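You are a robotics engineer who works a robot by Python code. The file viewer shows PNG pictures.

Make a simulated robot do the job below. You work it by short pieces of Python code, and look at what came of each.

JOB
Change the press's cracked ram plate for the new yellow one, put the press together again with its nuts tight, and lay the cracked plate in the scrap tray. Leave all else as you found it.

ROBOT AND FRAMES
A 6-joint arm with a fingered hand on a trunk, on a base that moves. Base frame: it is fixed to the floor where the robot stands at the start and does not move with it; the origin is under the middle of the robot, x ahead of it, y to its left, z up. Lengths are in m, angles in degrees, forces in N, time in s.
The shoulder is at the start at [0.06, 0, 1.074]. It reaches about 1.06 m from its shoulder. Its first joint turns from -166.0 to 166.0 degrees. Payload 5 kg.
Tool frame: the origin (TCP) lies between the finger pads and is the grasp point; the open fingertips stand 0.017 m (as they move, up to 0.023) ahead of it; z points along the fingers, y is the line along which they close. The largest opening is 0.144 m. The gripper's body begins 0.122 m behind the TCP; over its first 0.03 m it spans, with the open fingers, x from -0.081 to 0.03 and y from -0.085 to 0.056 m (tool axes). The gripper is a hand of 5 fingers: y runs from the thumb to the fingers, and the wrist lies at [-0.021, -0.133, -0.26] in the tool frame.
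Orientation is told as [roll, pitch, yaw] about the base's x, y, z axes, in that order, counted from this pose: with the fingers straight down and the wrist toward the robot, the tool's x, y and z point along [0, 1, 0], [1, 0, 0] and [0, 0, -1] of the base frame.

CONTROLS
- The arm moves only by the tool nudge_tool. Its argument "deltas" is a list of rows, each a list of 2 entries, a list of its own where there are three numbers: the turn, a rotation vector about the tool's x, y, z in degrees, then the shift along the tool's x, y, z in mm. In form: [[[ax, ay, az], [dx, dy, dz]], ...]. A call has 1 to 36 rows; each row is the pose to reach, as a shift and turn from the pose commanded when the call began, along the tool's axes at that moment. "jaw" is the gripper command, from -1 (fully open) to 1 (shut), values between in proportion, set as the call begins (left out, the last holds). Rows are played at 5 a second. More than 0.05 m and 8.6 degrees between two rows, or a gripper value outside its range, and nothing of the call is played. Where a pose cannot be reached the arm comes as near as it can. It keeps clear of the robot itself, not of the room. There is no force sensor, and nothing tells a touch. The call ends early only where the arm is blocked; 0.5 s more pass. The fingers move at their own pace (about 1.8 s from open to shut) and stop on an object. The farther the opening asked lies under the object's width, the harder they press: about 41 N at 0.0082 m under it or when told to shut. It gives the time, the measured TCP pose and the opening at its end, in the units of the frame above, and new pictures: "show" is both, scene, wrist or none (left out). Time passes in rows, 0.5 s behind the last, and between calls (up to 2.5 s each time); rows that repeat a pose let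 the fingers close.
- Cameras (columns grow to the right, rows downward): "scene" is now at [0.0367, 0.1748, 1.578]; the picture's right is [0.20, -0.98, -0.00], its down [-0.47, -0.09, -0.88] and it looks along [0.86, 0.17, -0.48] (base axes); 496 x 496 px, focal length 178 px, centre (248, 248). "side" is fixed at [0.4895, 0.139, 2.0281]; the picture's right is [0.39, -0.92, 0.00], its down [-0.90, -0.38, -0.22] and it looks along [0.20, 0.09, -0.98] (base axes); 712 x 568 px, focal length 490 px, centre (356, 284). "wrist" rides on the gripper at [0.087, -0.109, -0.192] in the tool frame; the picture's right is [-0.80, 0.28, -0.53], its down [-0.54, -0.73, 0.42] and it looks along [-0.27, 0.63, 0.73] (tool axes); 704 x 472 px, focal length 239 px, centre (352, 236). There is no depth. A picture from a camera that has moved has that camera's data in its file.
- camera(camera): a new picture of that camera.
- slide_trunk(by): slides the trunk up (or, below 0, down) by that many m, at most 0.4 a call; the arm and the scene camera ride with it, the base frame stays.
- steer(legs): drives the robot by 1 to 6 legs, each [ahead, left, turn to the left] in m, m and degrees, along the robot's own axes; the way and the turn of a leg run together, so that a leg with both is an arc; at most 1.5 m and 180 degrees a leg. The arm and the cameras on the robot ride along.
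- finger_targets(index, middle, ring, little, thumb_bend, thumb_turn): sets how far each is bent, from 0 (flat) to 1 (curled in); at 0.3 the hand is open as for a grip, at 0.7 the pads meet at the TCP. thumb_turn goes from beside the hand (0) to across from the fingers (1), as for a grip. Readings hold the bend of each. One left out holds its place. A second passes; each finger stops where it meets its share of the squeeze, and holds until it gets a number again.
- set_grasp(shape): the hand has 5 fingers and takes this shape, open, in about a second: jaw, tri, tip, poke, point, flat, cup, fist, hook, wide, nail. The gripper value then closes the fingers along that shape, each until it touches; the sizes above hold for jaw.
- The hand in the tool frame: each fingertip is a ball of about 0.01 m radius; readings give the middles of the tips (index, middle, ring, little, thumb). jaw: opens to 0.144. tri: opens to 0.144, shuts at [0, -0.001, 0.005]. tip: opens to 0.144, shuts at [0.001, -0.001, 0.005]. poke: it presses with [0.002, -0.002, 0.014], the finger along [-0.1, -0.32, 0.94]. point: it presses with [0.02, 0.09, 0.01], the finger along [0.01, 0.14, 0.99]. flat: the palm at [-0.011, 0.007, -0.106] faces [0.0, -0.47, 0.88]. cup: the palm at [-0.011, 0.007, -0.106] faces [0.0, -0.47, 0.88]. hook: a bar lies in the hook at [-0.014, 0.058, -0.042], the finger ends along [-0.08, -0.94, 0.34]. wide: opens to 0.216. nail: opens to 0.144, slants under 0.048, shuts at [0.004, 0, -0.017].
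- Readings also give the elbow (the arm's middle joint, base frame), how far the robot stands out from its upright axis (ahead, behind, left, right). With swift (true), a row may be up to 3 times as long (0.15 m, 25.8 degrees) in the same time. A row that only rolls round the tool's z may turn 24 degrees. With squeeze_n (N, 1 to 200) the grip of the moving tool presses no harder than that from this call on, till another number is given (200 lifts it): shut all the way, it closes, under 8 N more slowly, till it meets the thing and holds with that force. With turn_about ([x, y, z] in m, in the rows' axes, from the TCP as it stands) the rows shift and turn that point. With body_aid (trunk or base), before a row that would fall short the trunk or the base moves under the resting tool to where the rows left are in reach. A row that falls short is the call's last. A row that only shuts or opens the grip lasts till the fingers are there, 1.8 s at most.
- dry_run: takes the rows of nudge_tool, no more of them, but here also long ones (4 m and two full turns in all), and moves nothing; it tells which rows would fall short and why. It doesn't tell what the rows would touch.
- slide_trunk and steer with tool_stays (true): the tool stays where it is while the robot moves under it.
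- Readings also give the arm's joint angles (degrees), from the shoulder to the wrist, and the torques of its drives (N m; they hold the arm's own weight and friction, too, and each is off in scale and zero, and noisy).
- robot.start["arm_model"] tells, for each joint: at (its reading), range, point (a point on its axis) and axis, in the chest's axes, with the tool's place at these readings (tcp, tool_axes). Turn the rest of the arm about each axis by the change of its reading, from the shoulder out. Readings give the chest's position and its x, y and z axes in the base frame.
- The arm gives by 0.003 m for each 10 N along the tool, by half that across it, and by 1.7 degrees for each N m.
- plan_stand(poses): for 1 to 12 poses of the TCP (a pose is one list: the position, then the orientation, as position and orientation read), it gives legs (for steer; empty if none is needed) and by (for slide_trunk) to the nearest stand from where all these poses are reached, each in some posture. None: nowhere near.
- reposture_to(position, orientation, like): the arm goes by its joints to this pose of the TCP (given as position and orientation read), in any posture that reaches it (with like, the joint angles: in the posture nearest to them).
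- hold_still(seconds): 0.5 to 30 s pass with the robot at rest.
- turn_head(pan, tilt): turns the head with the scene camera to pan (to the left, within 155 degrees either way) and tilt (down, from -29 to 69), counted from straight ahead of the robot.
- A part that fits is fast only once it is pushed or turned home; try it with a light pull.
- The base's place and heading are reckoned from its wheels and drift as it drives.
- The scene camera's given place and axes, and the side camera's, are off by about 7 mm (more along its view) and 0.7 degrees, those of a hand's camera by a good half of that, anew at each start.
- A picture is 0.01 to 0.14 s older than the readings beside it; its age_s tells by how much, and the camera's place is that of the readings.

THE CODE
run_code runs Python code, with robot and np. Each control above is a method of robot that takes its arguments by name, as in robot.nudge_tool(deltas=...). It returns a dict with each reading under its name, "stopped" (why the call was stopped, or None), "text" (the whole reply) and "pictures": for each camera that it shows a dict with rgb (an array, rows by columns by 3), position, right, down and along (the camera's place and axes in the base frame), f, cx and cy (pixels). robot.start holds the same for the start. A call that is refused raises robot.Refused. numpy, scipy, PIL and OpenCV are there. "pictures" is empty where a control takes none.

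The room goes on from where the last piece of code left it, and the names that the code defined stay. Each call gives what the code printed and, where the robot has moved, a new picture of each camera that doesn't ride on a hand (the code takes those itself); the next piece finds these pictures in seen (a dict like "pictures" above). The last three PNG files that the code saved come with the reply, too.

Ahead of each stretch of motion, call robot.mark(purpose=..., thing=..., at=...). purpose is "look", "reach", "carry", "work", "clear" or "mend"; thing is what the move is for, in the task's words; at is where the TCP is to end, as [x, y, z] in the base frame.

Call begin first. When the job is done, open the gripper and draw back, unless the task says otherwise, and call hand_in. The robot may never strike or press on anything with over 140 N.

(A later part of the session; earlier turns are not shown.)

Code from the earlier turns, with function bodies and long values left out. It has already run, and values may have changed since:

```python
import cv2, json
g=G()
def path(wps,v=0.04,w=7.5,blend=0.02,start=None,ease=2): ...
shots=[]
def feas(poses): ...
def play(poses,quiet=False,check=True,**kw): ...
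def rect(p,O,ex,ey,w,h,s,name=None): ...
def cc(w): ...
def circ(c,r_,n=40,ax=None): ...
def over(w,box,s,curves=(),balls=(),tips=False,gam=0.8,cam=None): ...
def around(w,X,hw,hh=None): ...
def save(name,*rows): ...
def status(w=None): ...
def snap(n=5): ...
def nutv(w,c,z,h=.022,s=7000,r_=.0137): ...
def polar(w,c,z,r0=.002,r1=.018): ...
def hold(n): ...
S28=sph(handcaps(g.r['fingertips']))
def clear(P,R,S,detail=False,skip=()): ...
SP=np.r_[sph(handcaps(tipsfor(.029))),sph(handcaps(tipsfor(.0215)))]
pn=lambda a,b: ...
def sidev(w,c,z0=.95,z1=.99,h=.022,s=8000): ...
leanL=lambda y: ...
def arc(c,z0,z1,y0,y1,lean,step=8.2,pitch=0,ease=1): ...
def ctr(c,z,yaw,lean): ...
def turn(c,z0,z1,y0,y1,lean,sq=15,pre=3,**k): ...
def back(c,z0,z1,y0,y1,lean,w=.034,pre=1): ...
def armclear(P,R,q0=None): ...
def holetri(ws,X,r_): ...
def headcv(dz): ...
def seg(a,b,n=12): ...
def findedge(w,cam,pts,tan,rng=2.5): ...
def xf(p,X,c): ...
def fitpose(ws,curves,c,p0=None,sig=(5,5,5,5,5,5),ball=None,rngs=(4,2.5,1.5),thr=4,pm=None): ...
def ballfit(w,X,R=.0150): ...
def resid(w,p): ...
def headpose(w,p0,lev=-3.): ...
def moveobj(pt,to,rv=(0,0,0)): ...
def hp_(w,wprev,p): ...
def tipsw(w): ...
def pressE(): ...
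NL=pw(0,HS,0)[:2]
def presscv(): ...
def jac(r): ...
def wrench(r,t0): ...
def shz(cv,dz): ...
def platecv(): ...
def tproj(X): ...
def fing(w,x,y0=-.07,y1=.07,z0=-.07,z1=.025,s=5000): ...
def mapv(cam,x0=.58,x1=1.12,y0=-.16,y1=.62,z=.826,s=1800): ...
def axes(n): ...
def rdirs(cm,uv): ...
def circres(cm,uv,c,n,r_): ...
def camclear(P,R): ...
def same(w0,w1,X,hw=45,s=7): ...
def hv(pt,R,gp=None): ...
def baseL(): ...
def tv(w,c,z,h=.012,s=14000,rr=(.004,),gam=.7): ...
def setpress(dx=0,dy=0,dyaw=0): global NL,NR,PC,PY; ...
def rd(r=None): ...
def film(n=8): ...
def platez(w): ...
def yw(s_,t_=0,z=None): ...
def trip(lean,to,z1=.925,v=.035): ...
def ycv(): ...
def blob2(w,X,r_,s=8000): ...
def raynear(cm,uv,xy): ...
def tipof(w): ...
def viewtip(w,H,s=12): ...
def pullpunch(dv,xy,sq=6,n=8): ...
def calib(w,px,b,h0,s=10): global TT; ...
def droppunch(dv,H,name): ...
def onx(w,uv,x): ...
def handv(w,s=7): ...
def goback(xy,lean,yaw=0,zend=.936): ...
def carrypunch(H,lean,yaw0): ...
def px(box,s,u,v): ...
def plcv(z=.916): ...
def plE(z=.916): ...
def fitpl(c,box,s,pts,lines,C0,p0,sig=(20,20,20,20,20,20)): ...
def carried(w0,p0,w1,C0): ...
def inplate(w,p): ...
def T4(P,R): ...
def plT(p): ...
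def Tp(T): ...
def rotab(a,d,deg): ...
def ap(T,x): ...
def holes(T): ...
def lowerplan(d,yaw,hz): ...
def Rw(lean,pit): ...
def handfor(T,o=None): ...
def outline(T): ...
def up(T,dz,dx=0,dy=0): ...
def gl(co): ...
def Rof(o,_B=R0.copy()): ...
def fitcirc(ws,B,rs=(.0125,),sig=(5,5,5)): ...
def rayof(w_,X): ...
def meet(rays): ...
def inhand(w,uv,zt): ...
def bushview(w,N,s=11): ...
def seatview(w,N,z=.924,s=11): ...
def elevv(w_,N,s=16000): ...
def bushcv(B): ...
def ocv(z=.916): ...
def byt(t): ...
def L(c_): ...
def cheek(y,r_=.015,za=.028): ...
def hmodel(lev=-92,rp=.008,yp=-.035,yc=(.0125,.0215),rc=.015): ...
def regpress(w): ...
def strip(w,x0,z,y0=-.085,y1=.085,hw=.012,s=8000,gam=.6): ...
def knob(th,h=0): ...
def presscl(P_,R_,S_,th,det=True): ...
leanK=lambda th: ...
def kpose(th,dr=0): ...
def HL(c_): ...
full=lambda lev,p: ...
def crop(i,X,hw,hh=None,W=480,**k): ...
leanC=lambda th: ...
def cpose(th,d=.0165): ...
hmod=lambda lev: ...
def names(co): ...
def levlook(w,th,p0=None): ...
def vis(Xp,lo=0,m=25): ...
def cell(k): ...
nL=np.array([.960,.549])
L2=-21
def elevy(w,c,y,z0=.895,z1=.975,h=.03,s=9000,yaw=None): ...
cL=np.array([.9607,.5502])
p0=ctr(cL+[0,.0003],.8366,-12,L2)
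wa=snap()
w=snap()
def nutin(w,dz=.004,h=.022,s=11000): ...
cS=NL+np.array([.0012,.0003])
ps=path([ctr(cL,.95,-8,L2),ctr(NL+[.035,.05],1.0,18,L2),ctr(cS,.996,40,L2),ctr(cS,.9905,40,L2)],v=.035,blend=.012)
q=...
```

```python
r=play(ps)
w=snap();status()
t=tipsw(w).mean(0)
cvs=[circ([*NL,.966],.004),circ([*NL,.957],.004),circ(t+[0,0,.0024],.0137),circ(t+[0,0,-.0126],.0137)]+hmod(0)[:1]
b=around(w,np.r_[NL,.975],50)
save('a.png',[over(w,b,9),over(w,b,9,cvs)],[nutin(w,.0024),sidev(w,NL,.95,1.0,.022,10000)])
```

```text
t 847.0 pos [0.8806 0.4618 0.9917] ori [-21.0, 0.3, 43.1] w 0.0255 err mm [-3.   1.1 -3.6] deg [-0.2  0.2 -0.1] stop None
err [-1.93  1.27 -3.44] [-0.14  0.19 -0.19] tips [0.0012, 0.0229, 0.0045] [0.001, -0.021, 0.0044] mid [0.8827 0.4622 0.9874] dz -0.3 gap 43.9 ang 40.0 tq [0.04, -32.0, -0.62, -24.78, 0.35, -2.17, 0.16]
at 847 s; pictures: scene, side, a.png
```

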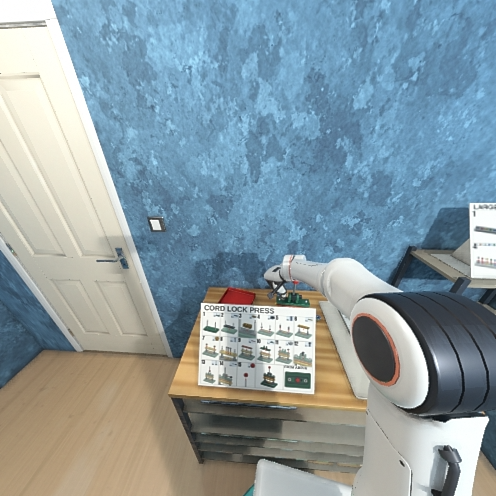

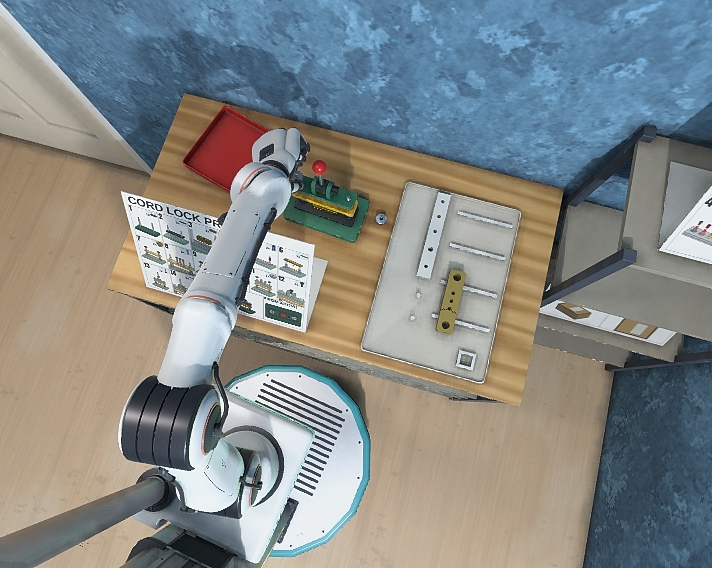

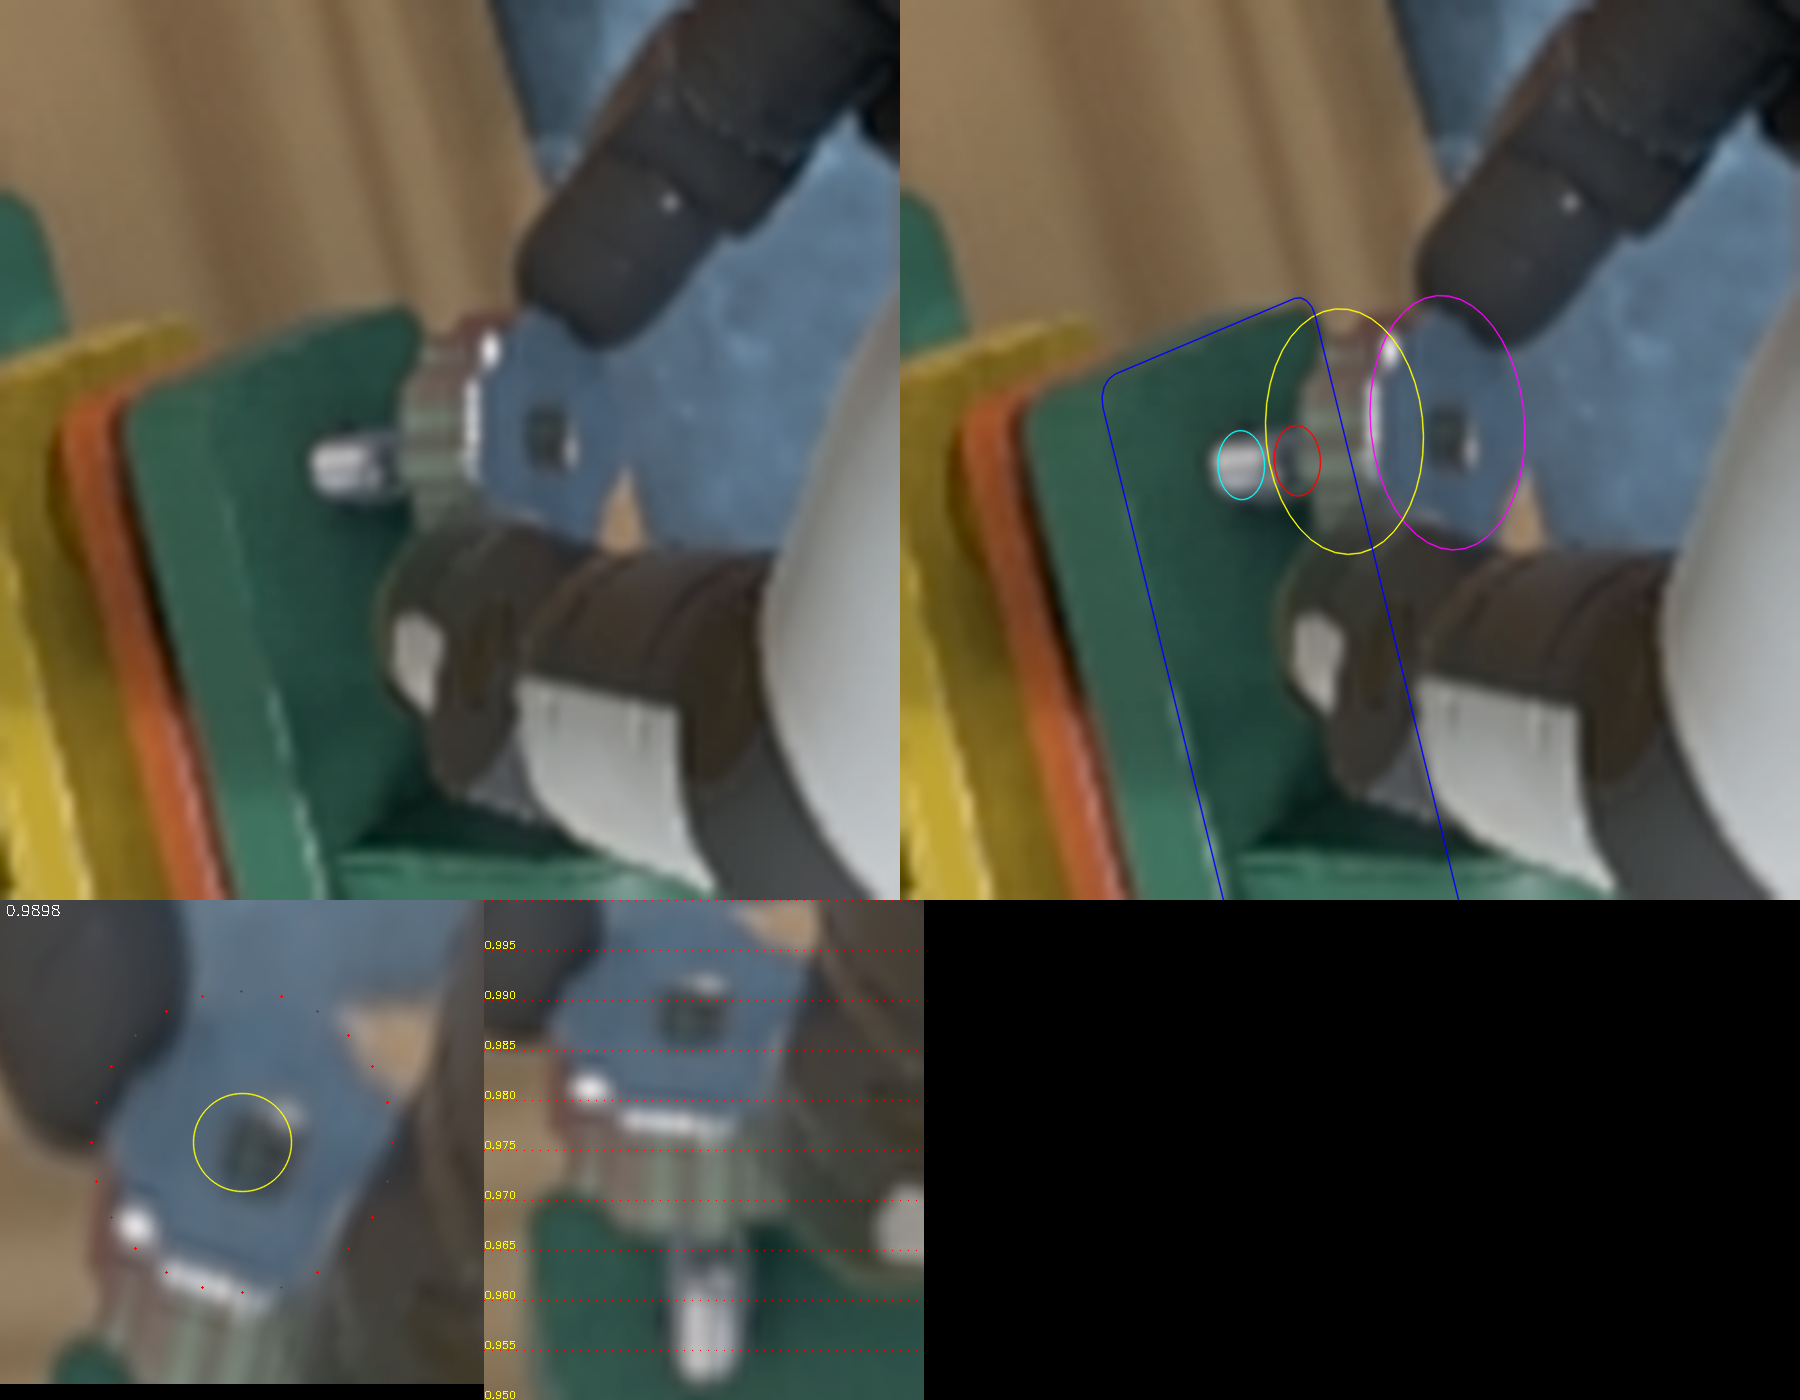

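```python
cS=cS+np.array([.0006,-.0015])
robot.mark(purpose="carry",thing="left nut",at=[float(NL[0]),float(NL[1]),.981])
r=play(path([ctr(cS,.9835,40,L2)],v=.006),quiet=True)
wa=snap();status()
save('a.png',[nutv(wa,NL,tipsw(wa).mean(0)[2]+.0024,s=11000),sidev(wa,NL,.95,1.0,.022,10000),over(wa,around(wa,np.r_[NL,.975],35),7)])
```

```text
err [-1.05  0.95 -2.34] [-0.12  0.18 -0.23] tips [0.0012, 0.0229, 0.0045] [0.001, -0.021, 0.0044] mid [0.8842 0.4604 0.9815] dz -0.3 gap 43.9 ang 40.0 tq [1.05, -31.42, -0.34, -25.18, 0.49, -2.31, 0.02]
at 848 s; pictures: scene, side, a.png
```

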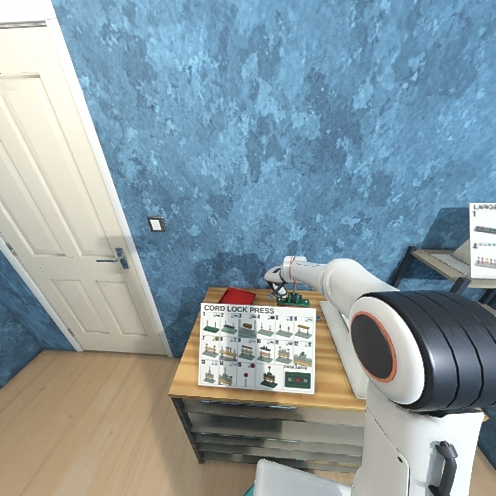

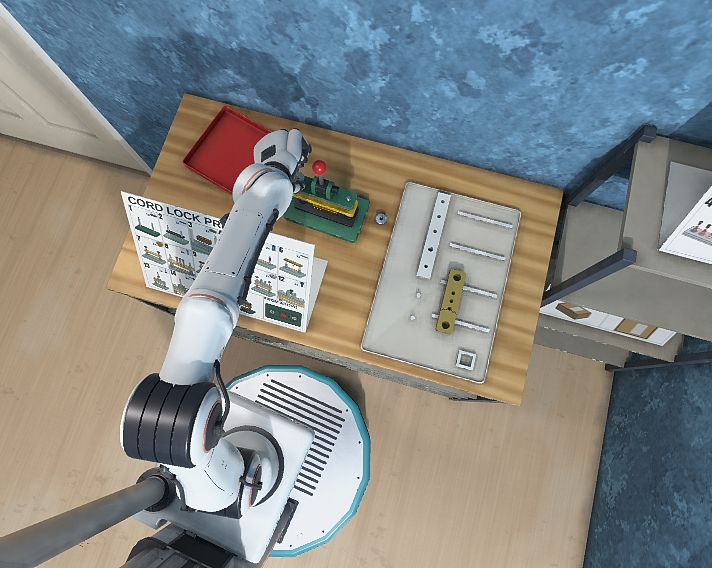

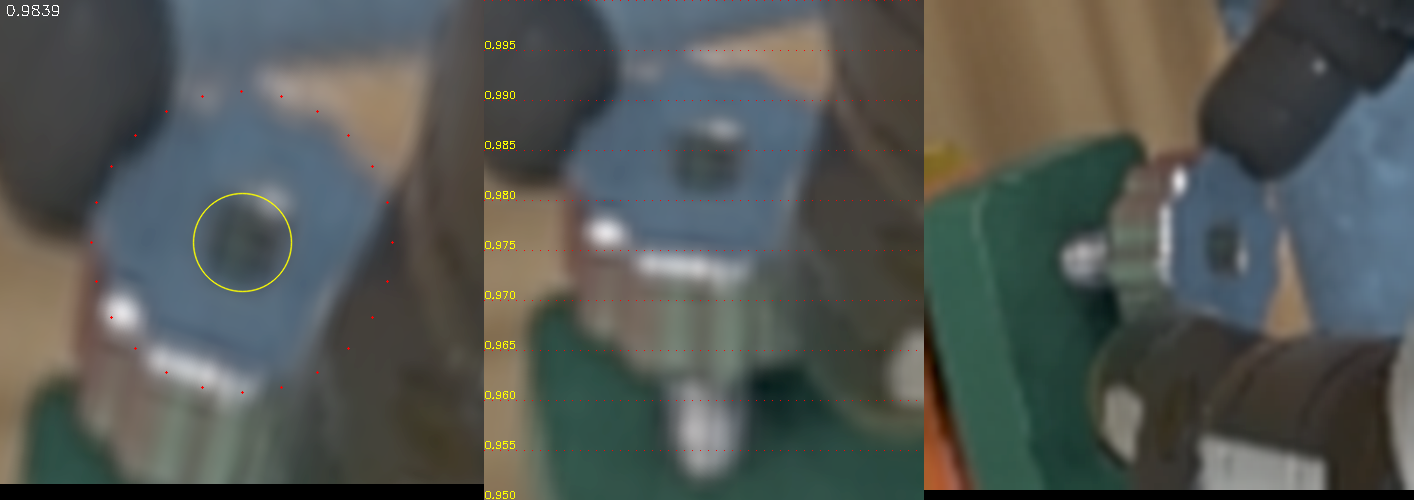

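```python
cS=cS+np.array([-.0005,0])
r=play(path([ctr(cS,.9760,40,L2)],v=.004),quiet=True)
wb=snap();status()
def nutlook(ws,c,zs=None):
    save('a.png',[sidev(x_,c,.95,.995,.022,9500) for x_ in ws],[nutv(x_,c,(zs[i] if zs else .977),s=9500) for i,x_ in enumerate(ws)])
nutlook([wa,wb,shots[67],shots[65]],NL,[.9839,.977,.977,.977])
```

```text
err [-1.18  1.16 -1.11] [-0.14  0.12 -0.21] tips [0.0011, 0.0214, 0.0057] [-0.0002, -0.0211, 0.005] mid [0.8836 0.4594 0.9746] dz -1.3 gap 42.5 ang 41.1 tq [-0.42, -29.1, -0.18, -23.83, 0.44, -2.06, 0.19]
at 849 s; pictures: scene, side, a.png
```

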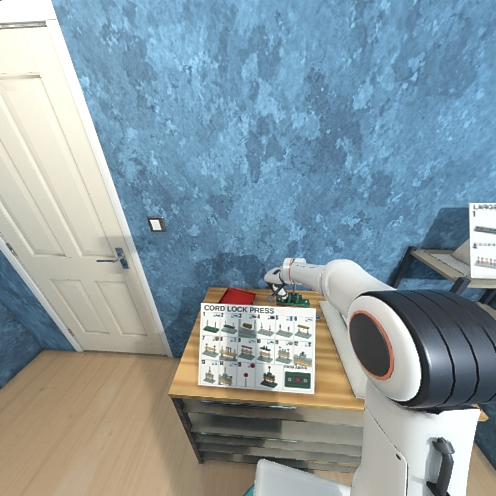

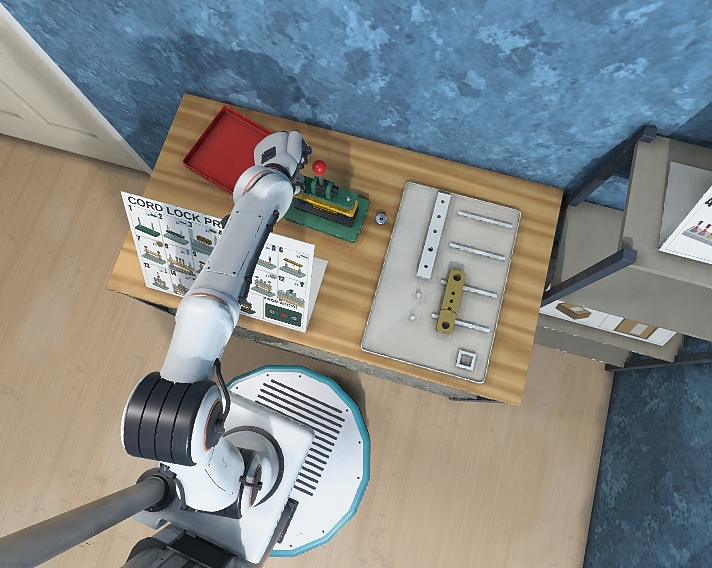

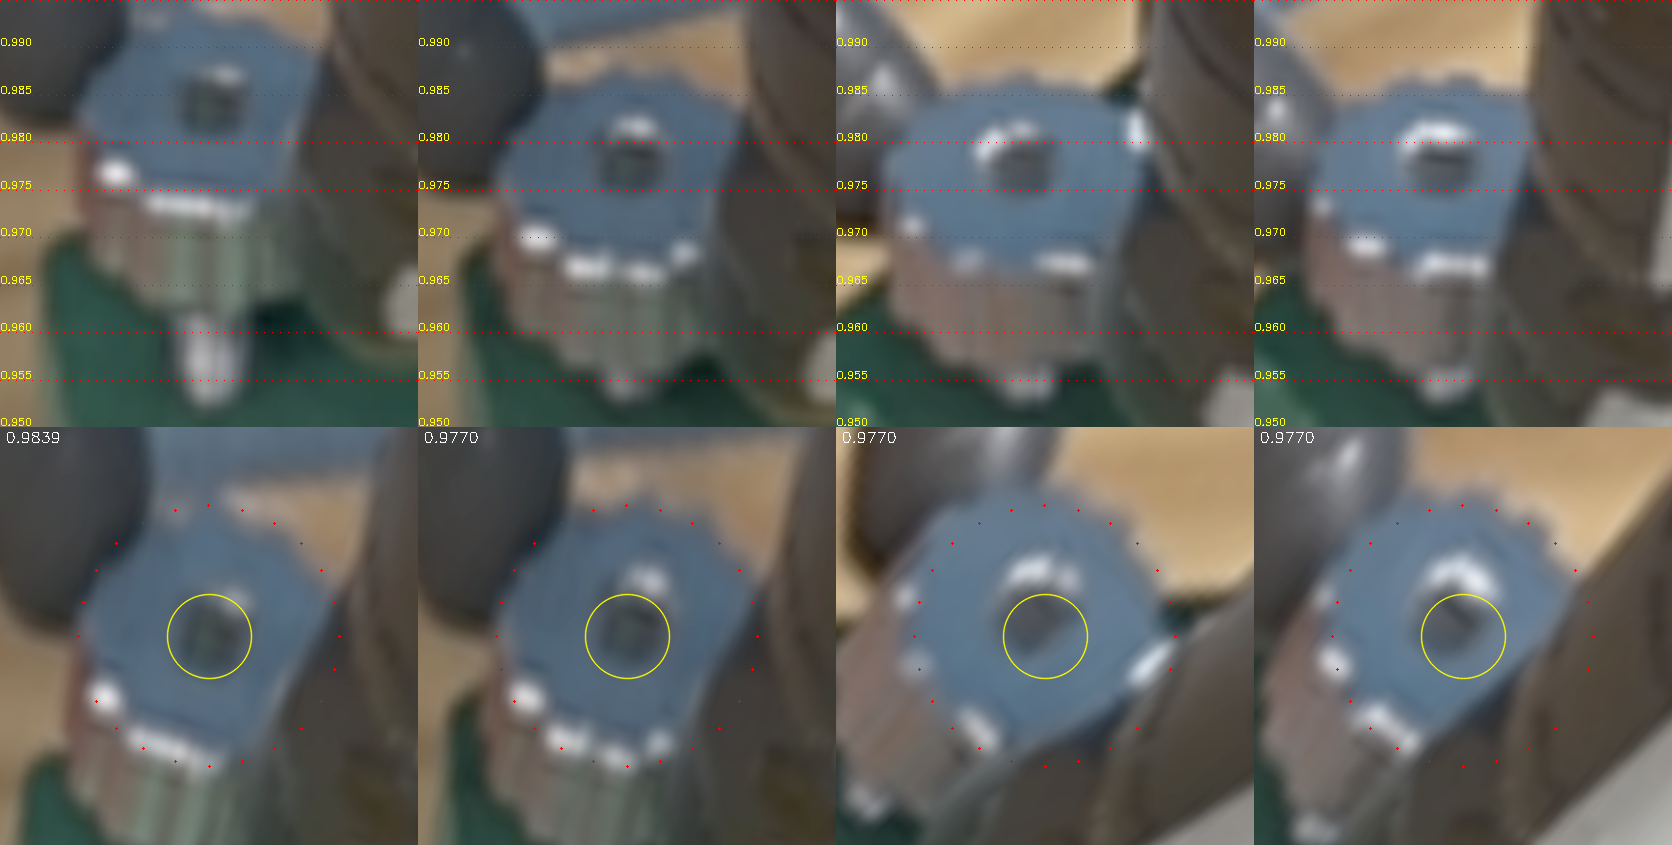

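```python
robot.mark(purpose="work",thing="left nut",at=[float(NL[0]),float(NL[1]),.979])
leanA=lambda y: float(np.interp(y,[-52,-25,-5,40],[-33,-28,-22,-21]))
ps=arc(cS,.9758,.9752,40,-52,leanA)
print(min(clear(P_,R_,SP,True,('table',)) for P_,R_ in ps))
r=play(ps[:7],quiet=True);wc=snap();status()
nutlook([wb,wc],NL)
```

```text
(0.0056, 'ball', 9)
err [-1.46  1.   -0.94] [ 0.41 -0.05  0.18] tips [0.0011, 0.0236, 0.0062] [-0.0002, -0.0211, 0.005] mid [0.8845 0.4585 0.974 ] dz -1.6 gap 44.7 ang -8.7 tq [1.83, -33.38, -0.72, -21.22, -1.59, -0.26, -0.09]
at 851 s; pictures: scene, side, a.png
```

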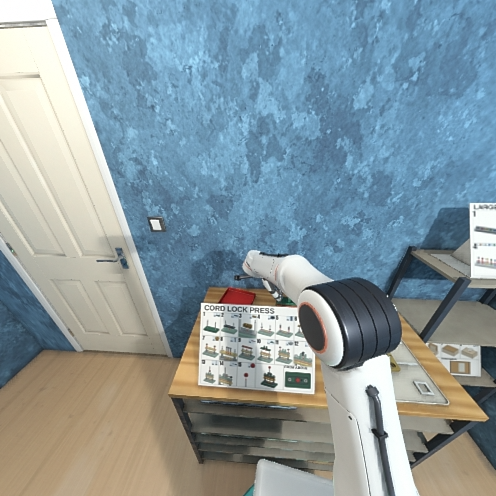

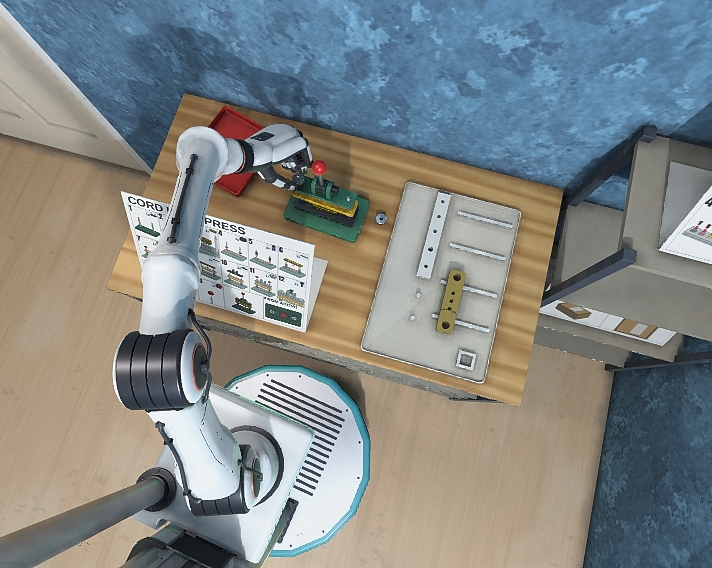

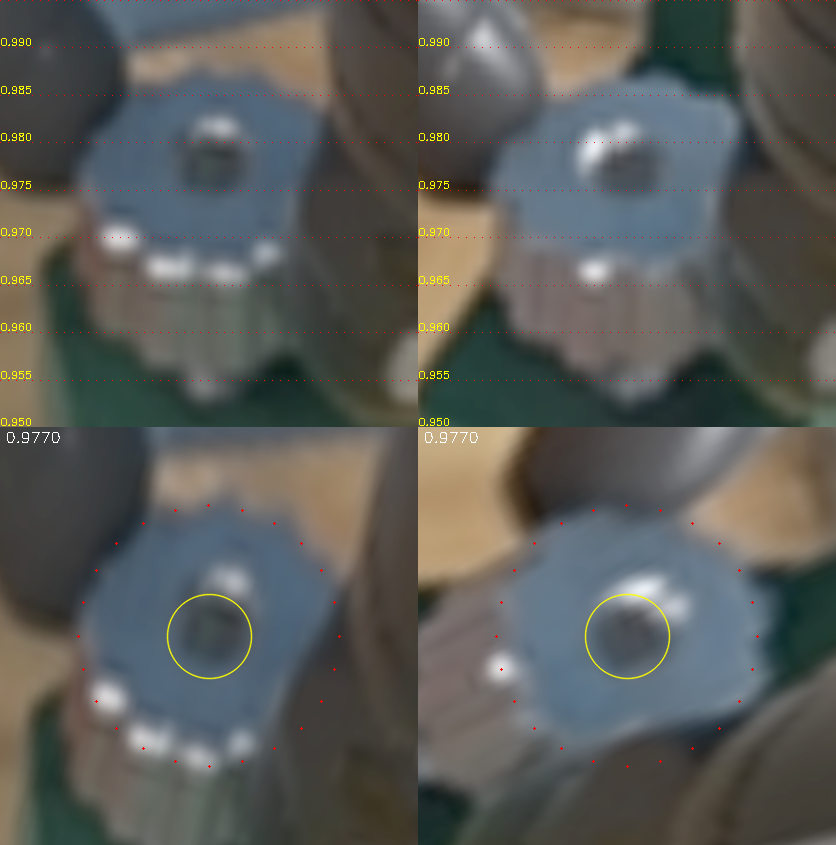

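```python
cS=cS+np.array([-.0005,.0003])
ps2=arc(cS,.9754,.9751,-9,-52,lambda y:float(np.interp(y,[-52,-25,-9],[-33,-30,-23.5])))
print(min(clear(P_,R_,SP,True,('table',)) for P_,R_ in ps2),min(clear(P_,R_,S28,True,('table',)) for P_,R_ in arc(cS,.974,.974,-52,42,leanL)))
r=play(ps2,quiet=True);wd=snap();status()
seq=[wd];z=.9745
back(cS,.9751,z,-52,42,leanL,w=.036,pre=3);we=snap();status();seq.append(we)
nutlook(seq,NL)
```

```text
(0.0058, 'ball', 9) (0.0068, 'cheek', 2)
err [-1.09  0.96 -1.05] [ 0.06 -0.37  0.2 ] tips [0.0011, 0.0222, 0.0047] [0.0005, -0.0219, 0.0038] mid [0.8836 0.4591 0.9745] dz -0.9 gap 44.1 ang -51.8 tq [2.61, -42.17, -0.68, -20.21, -2.38, -0.76, -0.03]
err [-0.74  0.86 -2.51] [-0.32  0.11 -0.  ] tips [0.0006, 0.0282, 0.0051] [0.0, -0.0277, 0.0045] mid [0.8836 0.4595 0.9722] dz -1.1 gap 55.9 ang 42.4 tq [1.29, -30.64, -0.62, -24.77, 0.6, -1.78, 0.0]
at 858 s; pictures: scene, side, a.png
```

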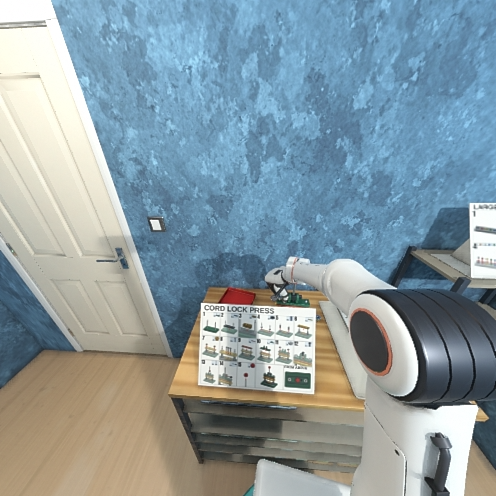

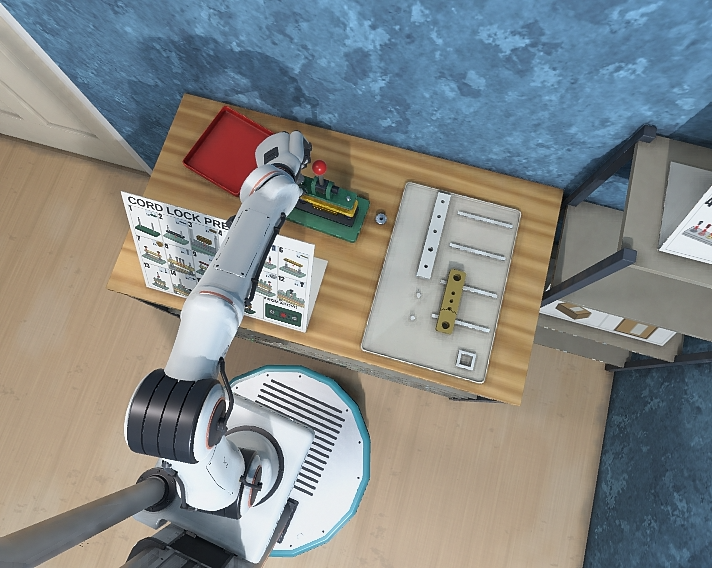

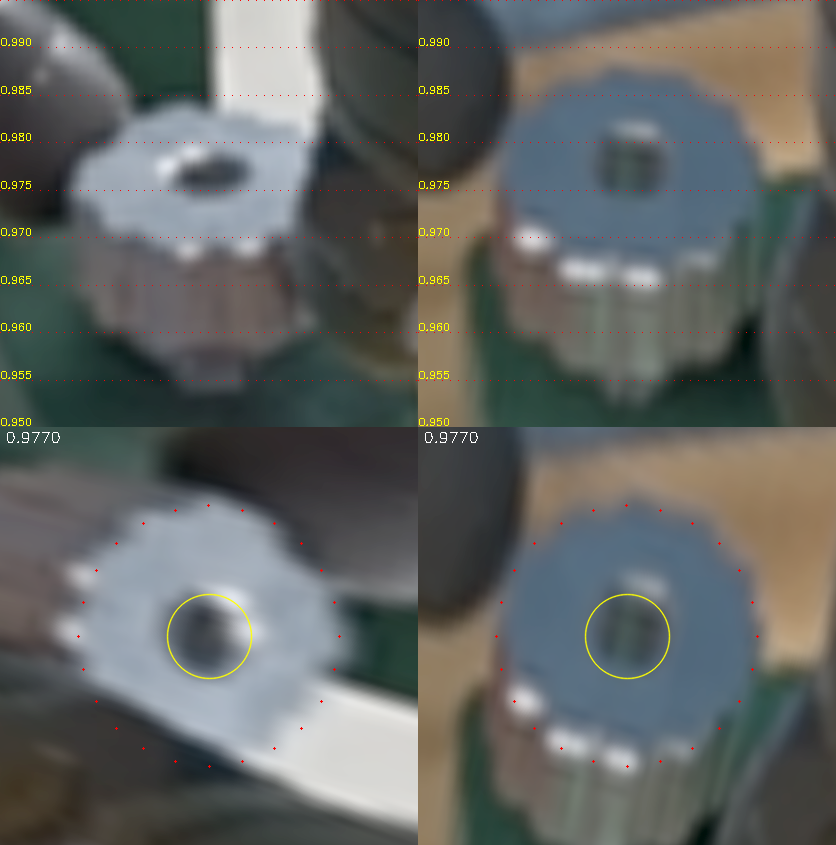

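```python
cS=cS+np.array([-.0004,-.0001])
seqL=[we];z=.9748;nL_str=1
for k in range(4):
    turn(cS,z,z-.0007,42,-52,leanL,sq=13,pre=3);z-=.0003;nL_str+=1
    back(cS,z-.0004,z,-52,42,leanL,w=.035,pre=2)
    if k in (1,3): w=snap();status();seqL.append(w)
nutlook(seqL,NL);print(z)
```

```text
err [-1.02  0.41 -2.34] [-0.13  0.13 -0.14] tips [-0.0004, 0.0277, 0.0065] [0.0006, -0.028, 0.0036] mid [0.8828 0.4585 0.9719] dz -2.6 gap 55.8 ang 39.9 tq [0.96, -30.91, -0.22, -25.53, 0.64, -1.83, 0.02]
err [-0.48  0.47 -2.92] [-0.27 -0.11 -0.09] tips [0.0012, 0.0272, 0.0063] [-0.0002, -0.0288, 0.0042] mid [0.8827 0.4583 0.9704] dz -2.6 gap 56.1 ang 42.5 tq [1.0, -31.71, -0.37, -24.68, 0.47, -1.77, 0.06]
0.9736000000000001
at 894 s; pictures: scene, side, a.png
```

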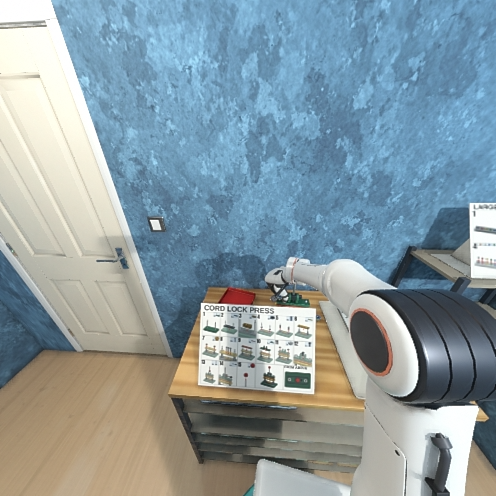

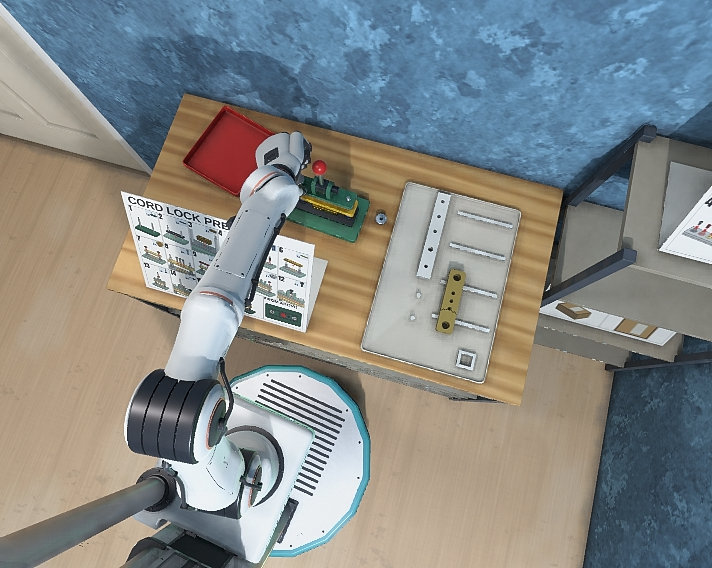

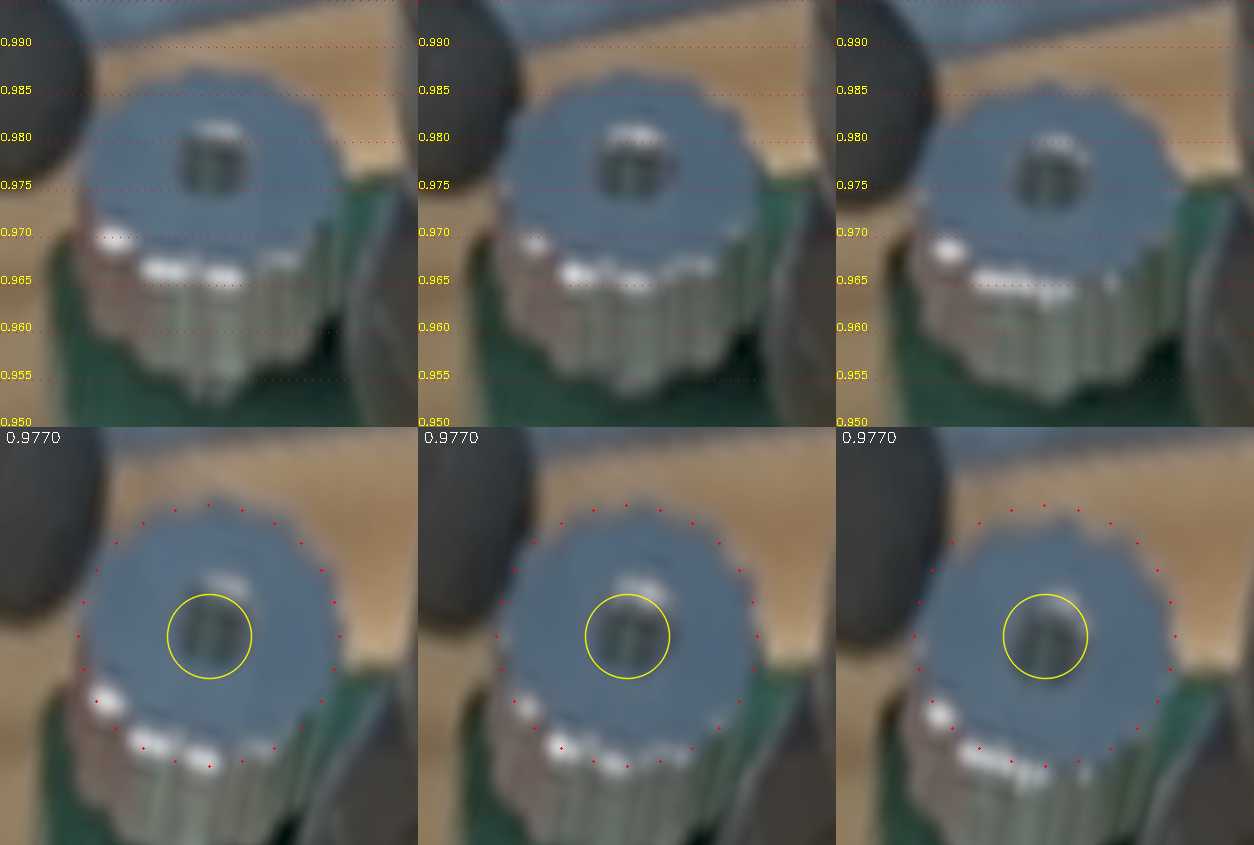

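```python
z=.9742
for k in range(8):
    turn(cS,z,z-.0005,42,-52,leanL,sq=13,pre=3);z-=.00032;nL_str+=1
    back(cS,z-.0002,z,-52,42,leanL,w=.035,pre=2)
    if k in (3,7): w=snap();status();seqL.append(w)
def sv(w,c,s=9500):
    cm=cc(w);d=np.r_[np.array(c)-cm['position'][:2],0];d/=np.linalg.norm(d);ex=np.cross(d,[0,0,1.])
    return rect(cm,np.r_[c,.995]-ex*.03,ex,np.array([0,0,-1.]),.06,.06,s).astype(np.float32)
def dzs(ws,c,headbox=(40,250,140,540),nutbox=(200,110,370,240),s=9500):
    A_=[sv(x_,c) for x_ in ws];out=[]
    def sh(a,b,bx):
        t=a[bx[1]:bx[3],bx[0]:bx[2]];m=cv2.matchTemplate(b,t,cv2.TM_CCOEFF_NORMED)
        x0,y0=max(bx[0]-15,0),max(bx[1]-30,0);mm=m[y0:bx[1]+60,x0:bx[0]+15];v,u=np.unravel_index(mm.argmax(),mm.shape)
        return (u+x0-bx[0])/s*1000,(v+y0-bx[1])/s*1000,float(mm.max())
    for b_ in A_[1:]:
        h_=sh(A_[0],b_,headbox);n_=sh(A_[0],b_,nutbox);print('head',np.round(h_,2),'nut',np.round(n_,2),'down %.2f'%(n_[1]-h_[1]))
dzs(seqL,NL)
nutlook(seqL[-4:],NL,[.9765,.976,.9745,.9732]);print(z,nL_str)
```

```text
err [-0.37  0.71 -2.33] [-0.15 -0.05  0.16] tips [0.0006, 0.0275, 0.0065] [-0.0009, -0.0277, 0.004] mid [0.8837 0.4586 0.9706] dz -2.9 gap 55.3 ang 42.8 tq [0.91, -30.81, -0.81, -24.2, 0.55, -1.79, 0.09]
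err [-0.33  1.13 -2.73] [-0.23 -0.15 -0.14] tips [0.0004, 0.0276, 0.0054] [0.0001, -0.0292, 0.0039] mid [0.8829 0.4589 0.9693] dz -1.6 gap 56.8 ang 41.6 tq [1.32, -31.32, -0.56, -24.83, 0.66, -1.84, 0.05]
head [0.21 0.21 0.99] nut [-0.11  0.63  0.93] down 0.42
head [0.21 1.16 0.99] nut [0.   1.37 0.98] down 0.21
head [0.21 0.74 0.99] nut [0.   2.42 0.94] down 1.68
head [0.21 1.79 0.99] nut [-0.21  4.11  0.92] down 2.32
0.9716400000000001 13
at 966 s; pictures: scene, side, a.png
```

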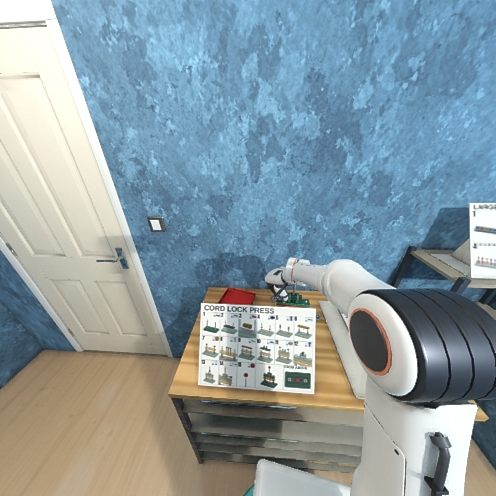

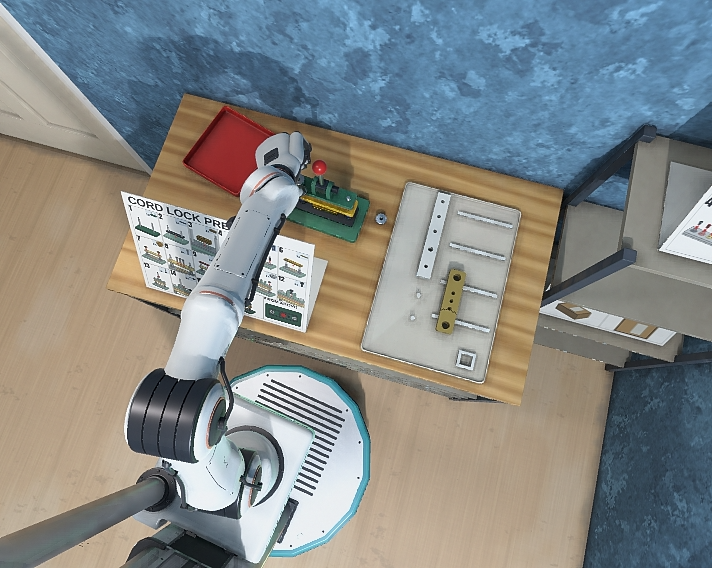

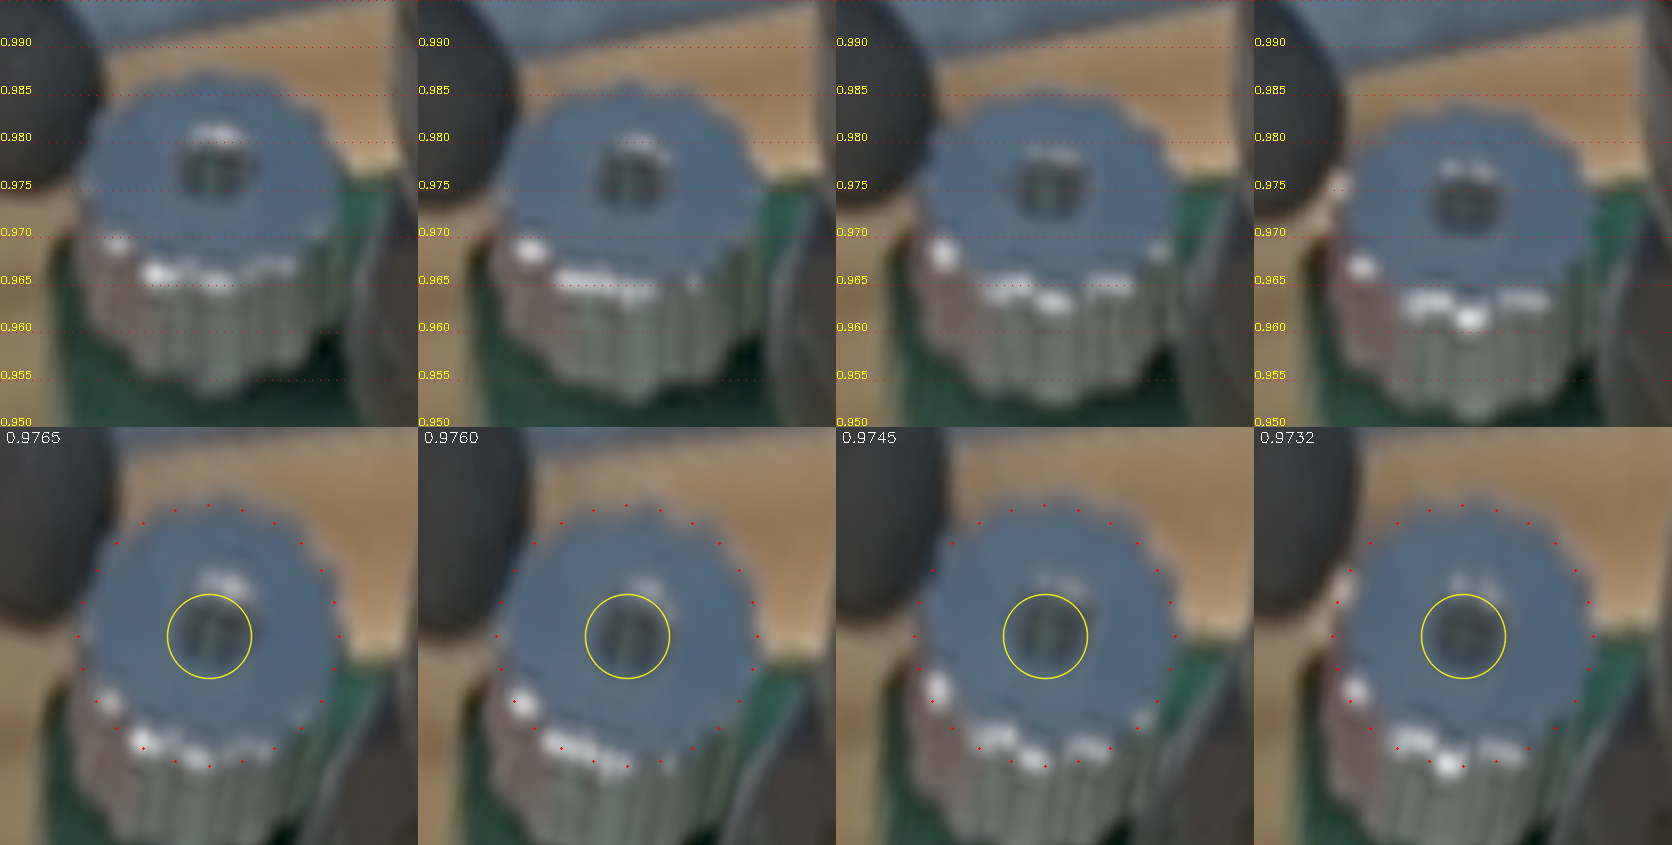

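```python
z=.9714;ends=[]
def tight(w):
    t=w['r']['fingertips'];return abs(t[0][0]-t[4][0])>.003 or abs(w['r']['joint torques'][6])>.25
for k in range(4):
    turn(cS,z,z-.0004,42,-52,leanL,sq=16,pre=4);z=max(z-.0003,.9703);nL_str+=1
    w=snap();status();ends.append(w)
    if tight(w) or k==3: break
    back(cS,z-.0001,z,-52,42,leanL,w=.035,pre=2)
print(nL_str,z)
nutlook([wd]+ends[-3:],NL,[.977]+[.9725]*3)
```

```text
err [-2.14  0.76 -2.54] [-0.01 -0.21 -0.13] tips [0.0009, 0.0183, 0.0041] [0.0011, -0.0181, 0.0028] mid [0.8825 0.4593 0.9695] dz -0.9 gap 36.4 ang -53.5 tq [0.55, -43.57, -0.4, -20.98, -2.11, -0.69, 0.04]
err [-1.13  2.05 -2.24] [ 0.1  -0.33 -0.37] tips [-0.0001, 0.0215, 0.0049] [0.0013, -0.0209, 0.0042] mid [0.883  0.4598 0.9688] dz 0.3 gap 42.4 ang -54.5 tq [2.92, -46.25, -0.15, -21.54, -3.06, -1.36, 0.21]
err [-0.17  0.84 -1.39] [ 0.03 -0.41 -0.06] tips [0.0011, 0.0206, 0.0067] [0.0022, -0.0216, 0.0032] mid [0.8839 0.4596 0.9684] dz -2.2 gap 42.4 ang -55.9 tq [-0.2, -43.6, -0.91, -19.82, -1.31, 0.05, -0.07]
err [-1.47 -1.73 -1.88] [-0.12 -0.03 -0.4 ] tips [0.0008, 0.0169, 0.0051] [-0.0033, -0.0181, 0.0025] mid [0.8812 0.456  0.9702] dz -4.3 gap 35.3 ang -49.1 tq [-1.65, -41.21, -0.51, -20.45, -0.93, -0.79, 0.33]
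17 0.9703
at 998 s; pictures: scene, side, a.png
```

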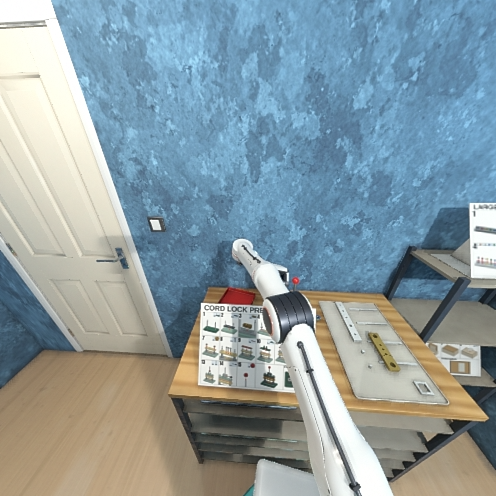

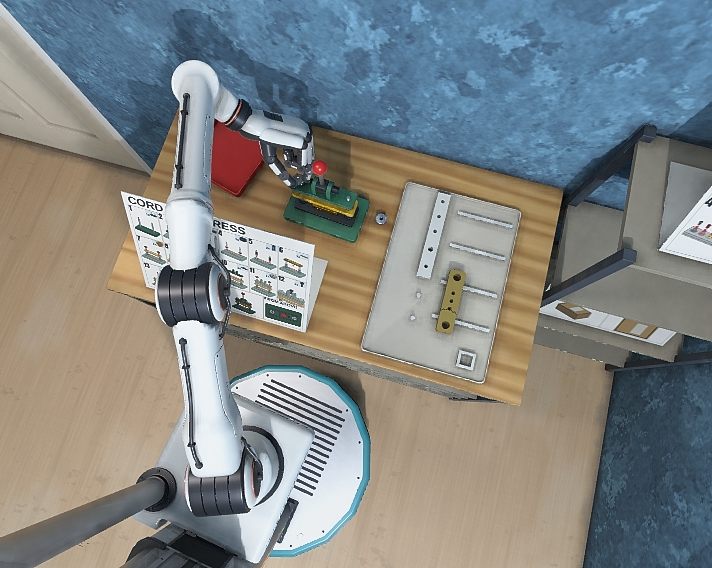

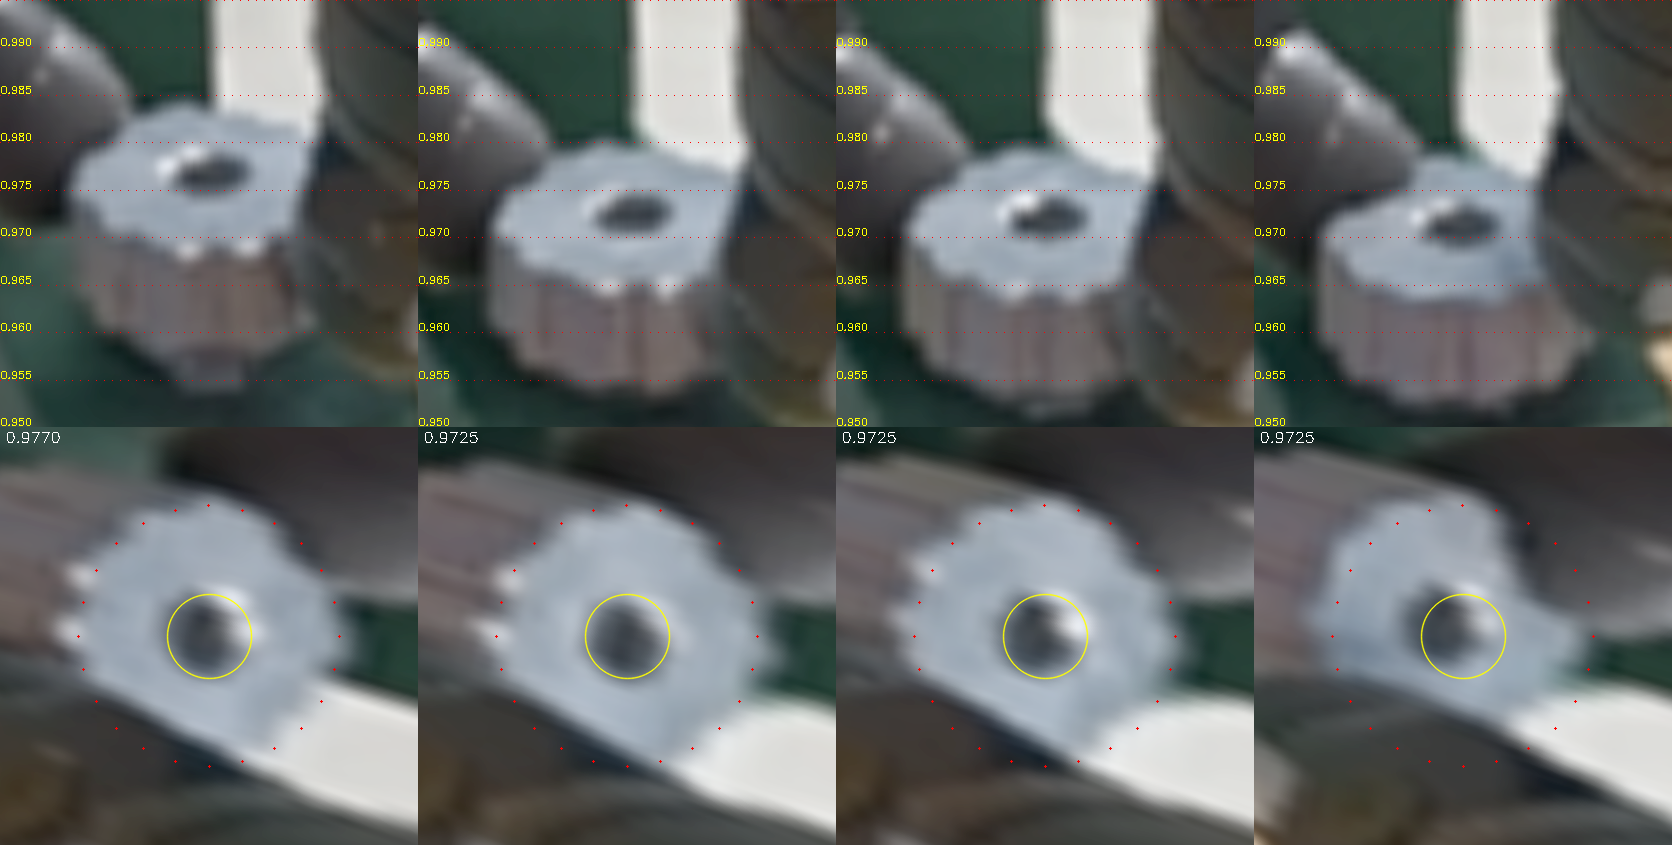

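```python
back(cS,.9703,.9700,-52,20,leanL,w=.036,pre=3)
w=snap();status();t0=w
print(tipsw(w).mean(0)[:2]-NL)
save('a.png',[sidev(w,NL,.945,.99,.022,9500),nutv(w,NL,.9715,s=9500),over(w,around(w,np.r_[NL,.968],35),6,tips=True)],polar(w,NL,.9715))
```

```text
err [-0.38  0.86 -2.83] [-0.03  0.21  0.14] tips [-0.0004, 0.0278, 0.0052] [0.0002, -0.03, 0.0036] mid [0.8825 0.4584 0.9679] dz -1.5 gap 57.8 ang 19.1 tq [1.38, -31.84, -0.53, -25.32, -0.25, -1.85, 0.07]
[-0.0004 -0.0007]
at 1003 s; pictures: scene, side, a.png
```

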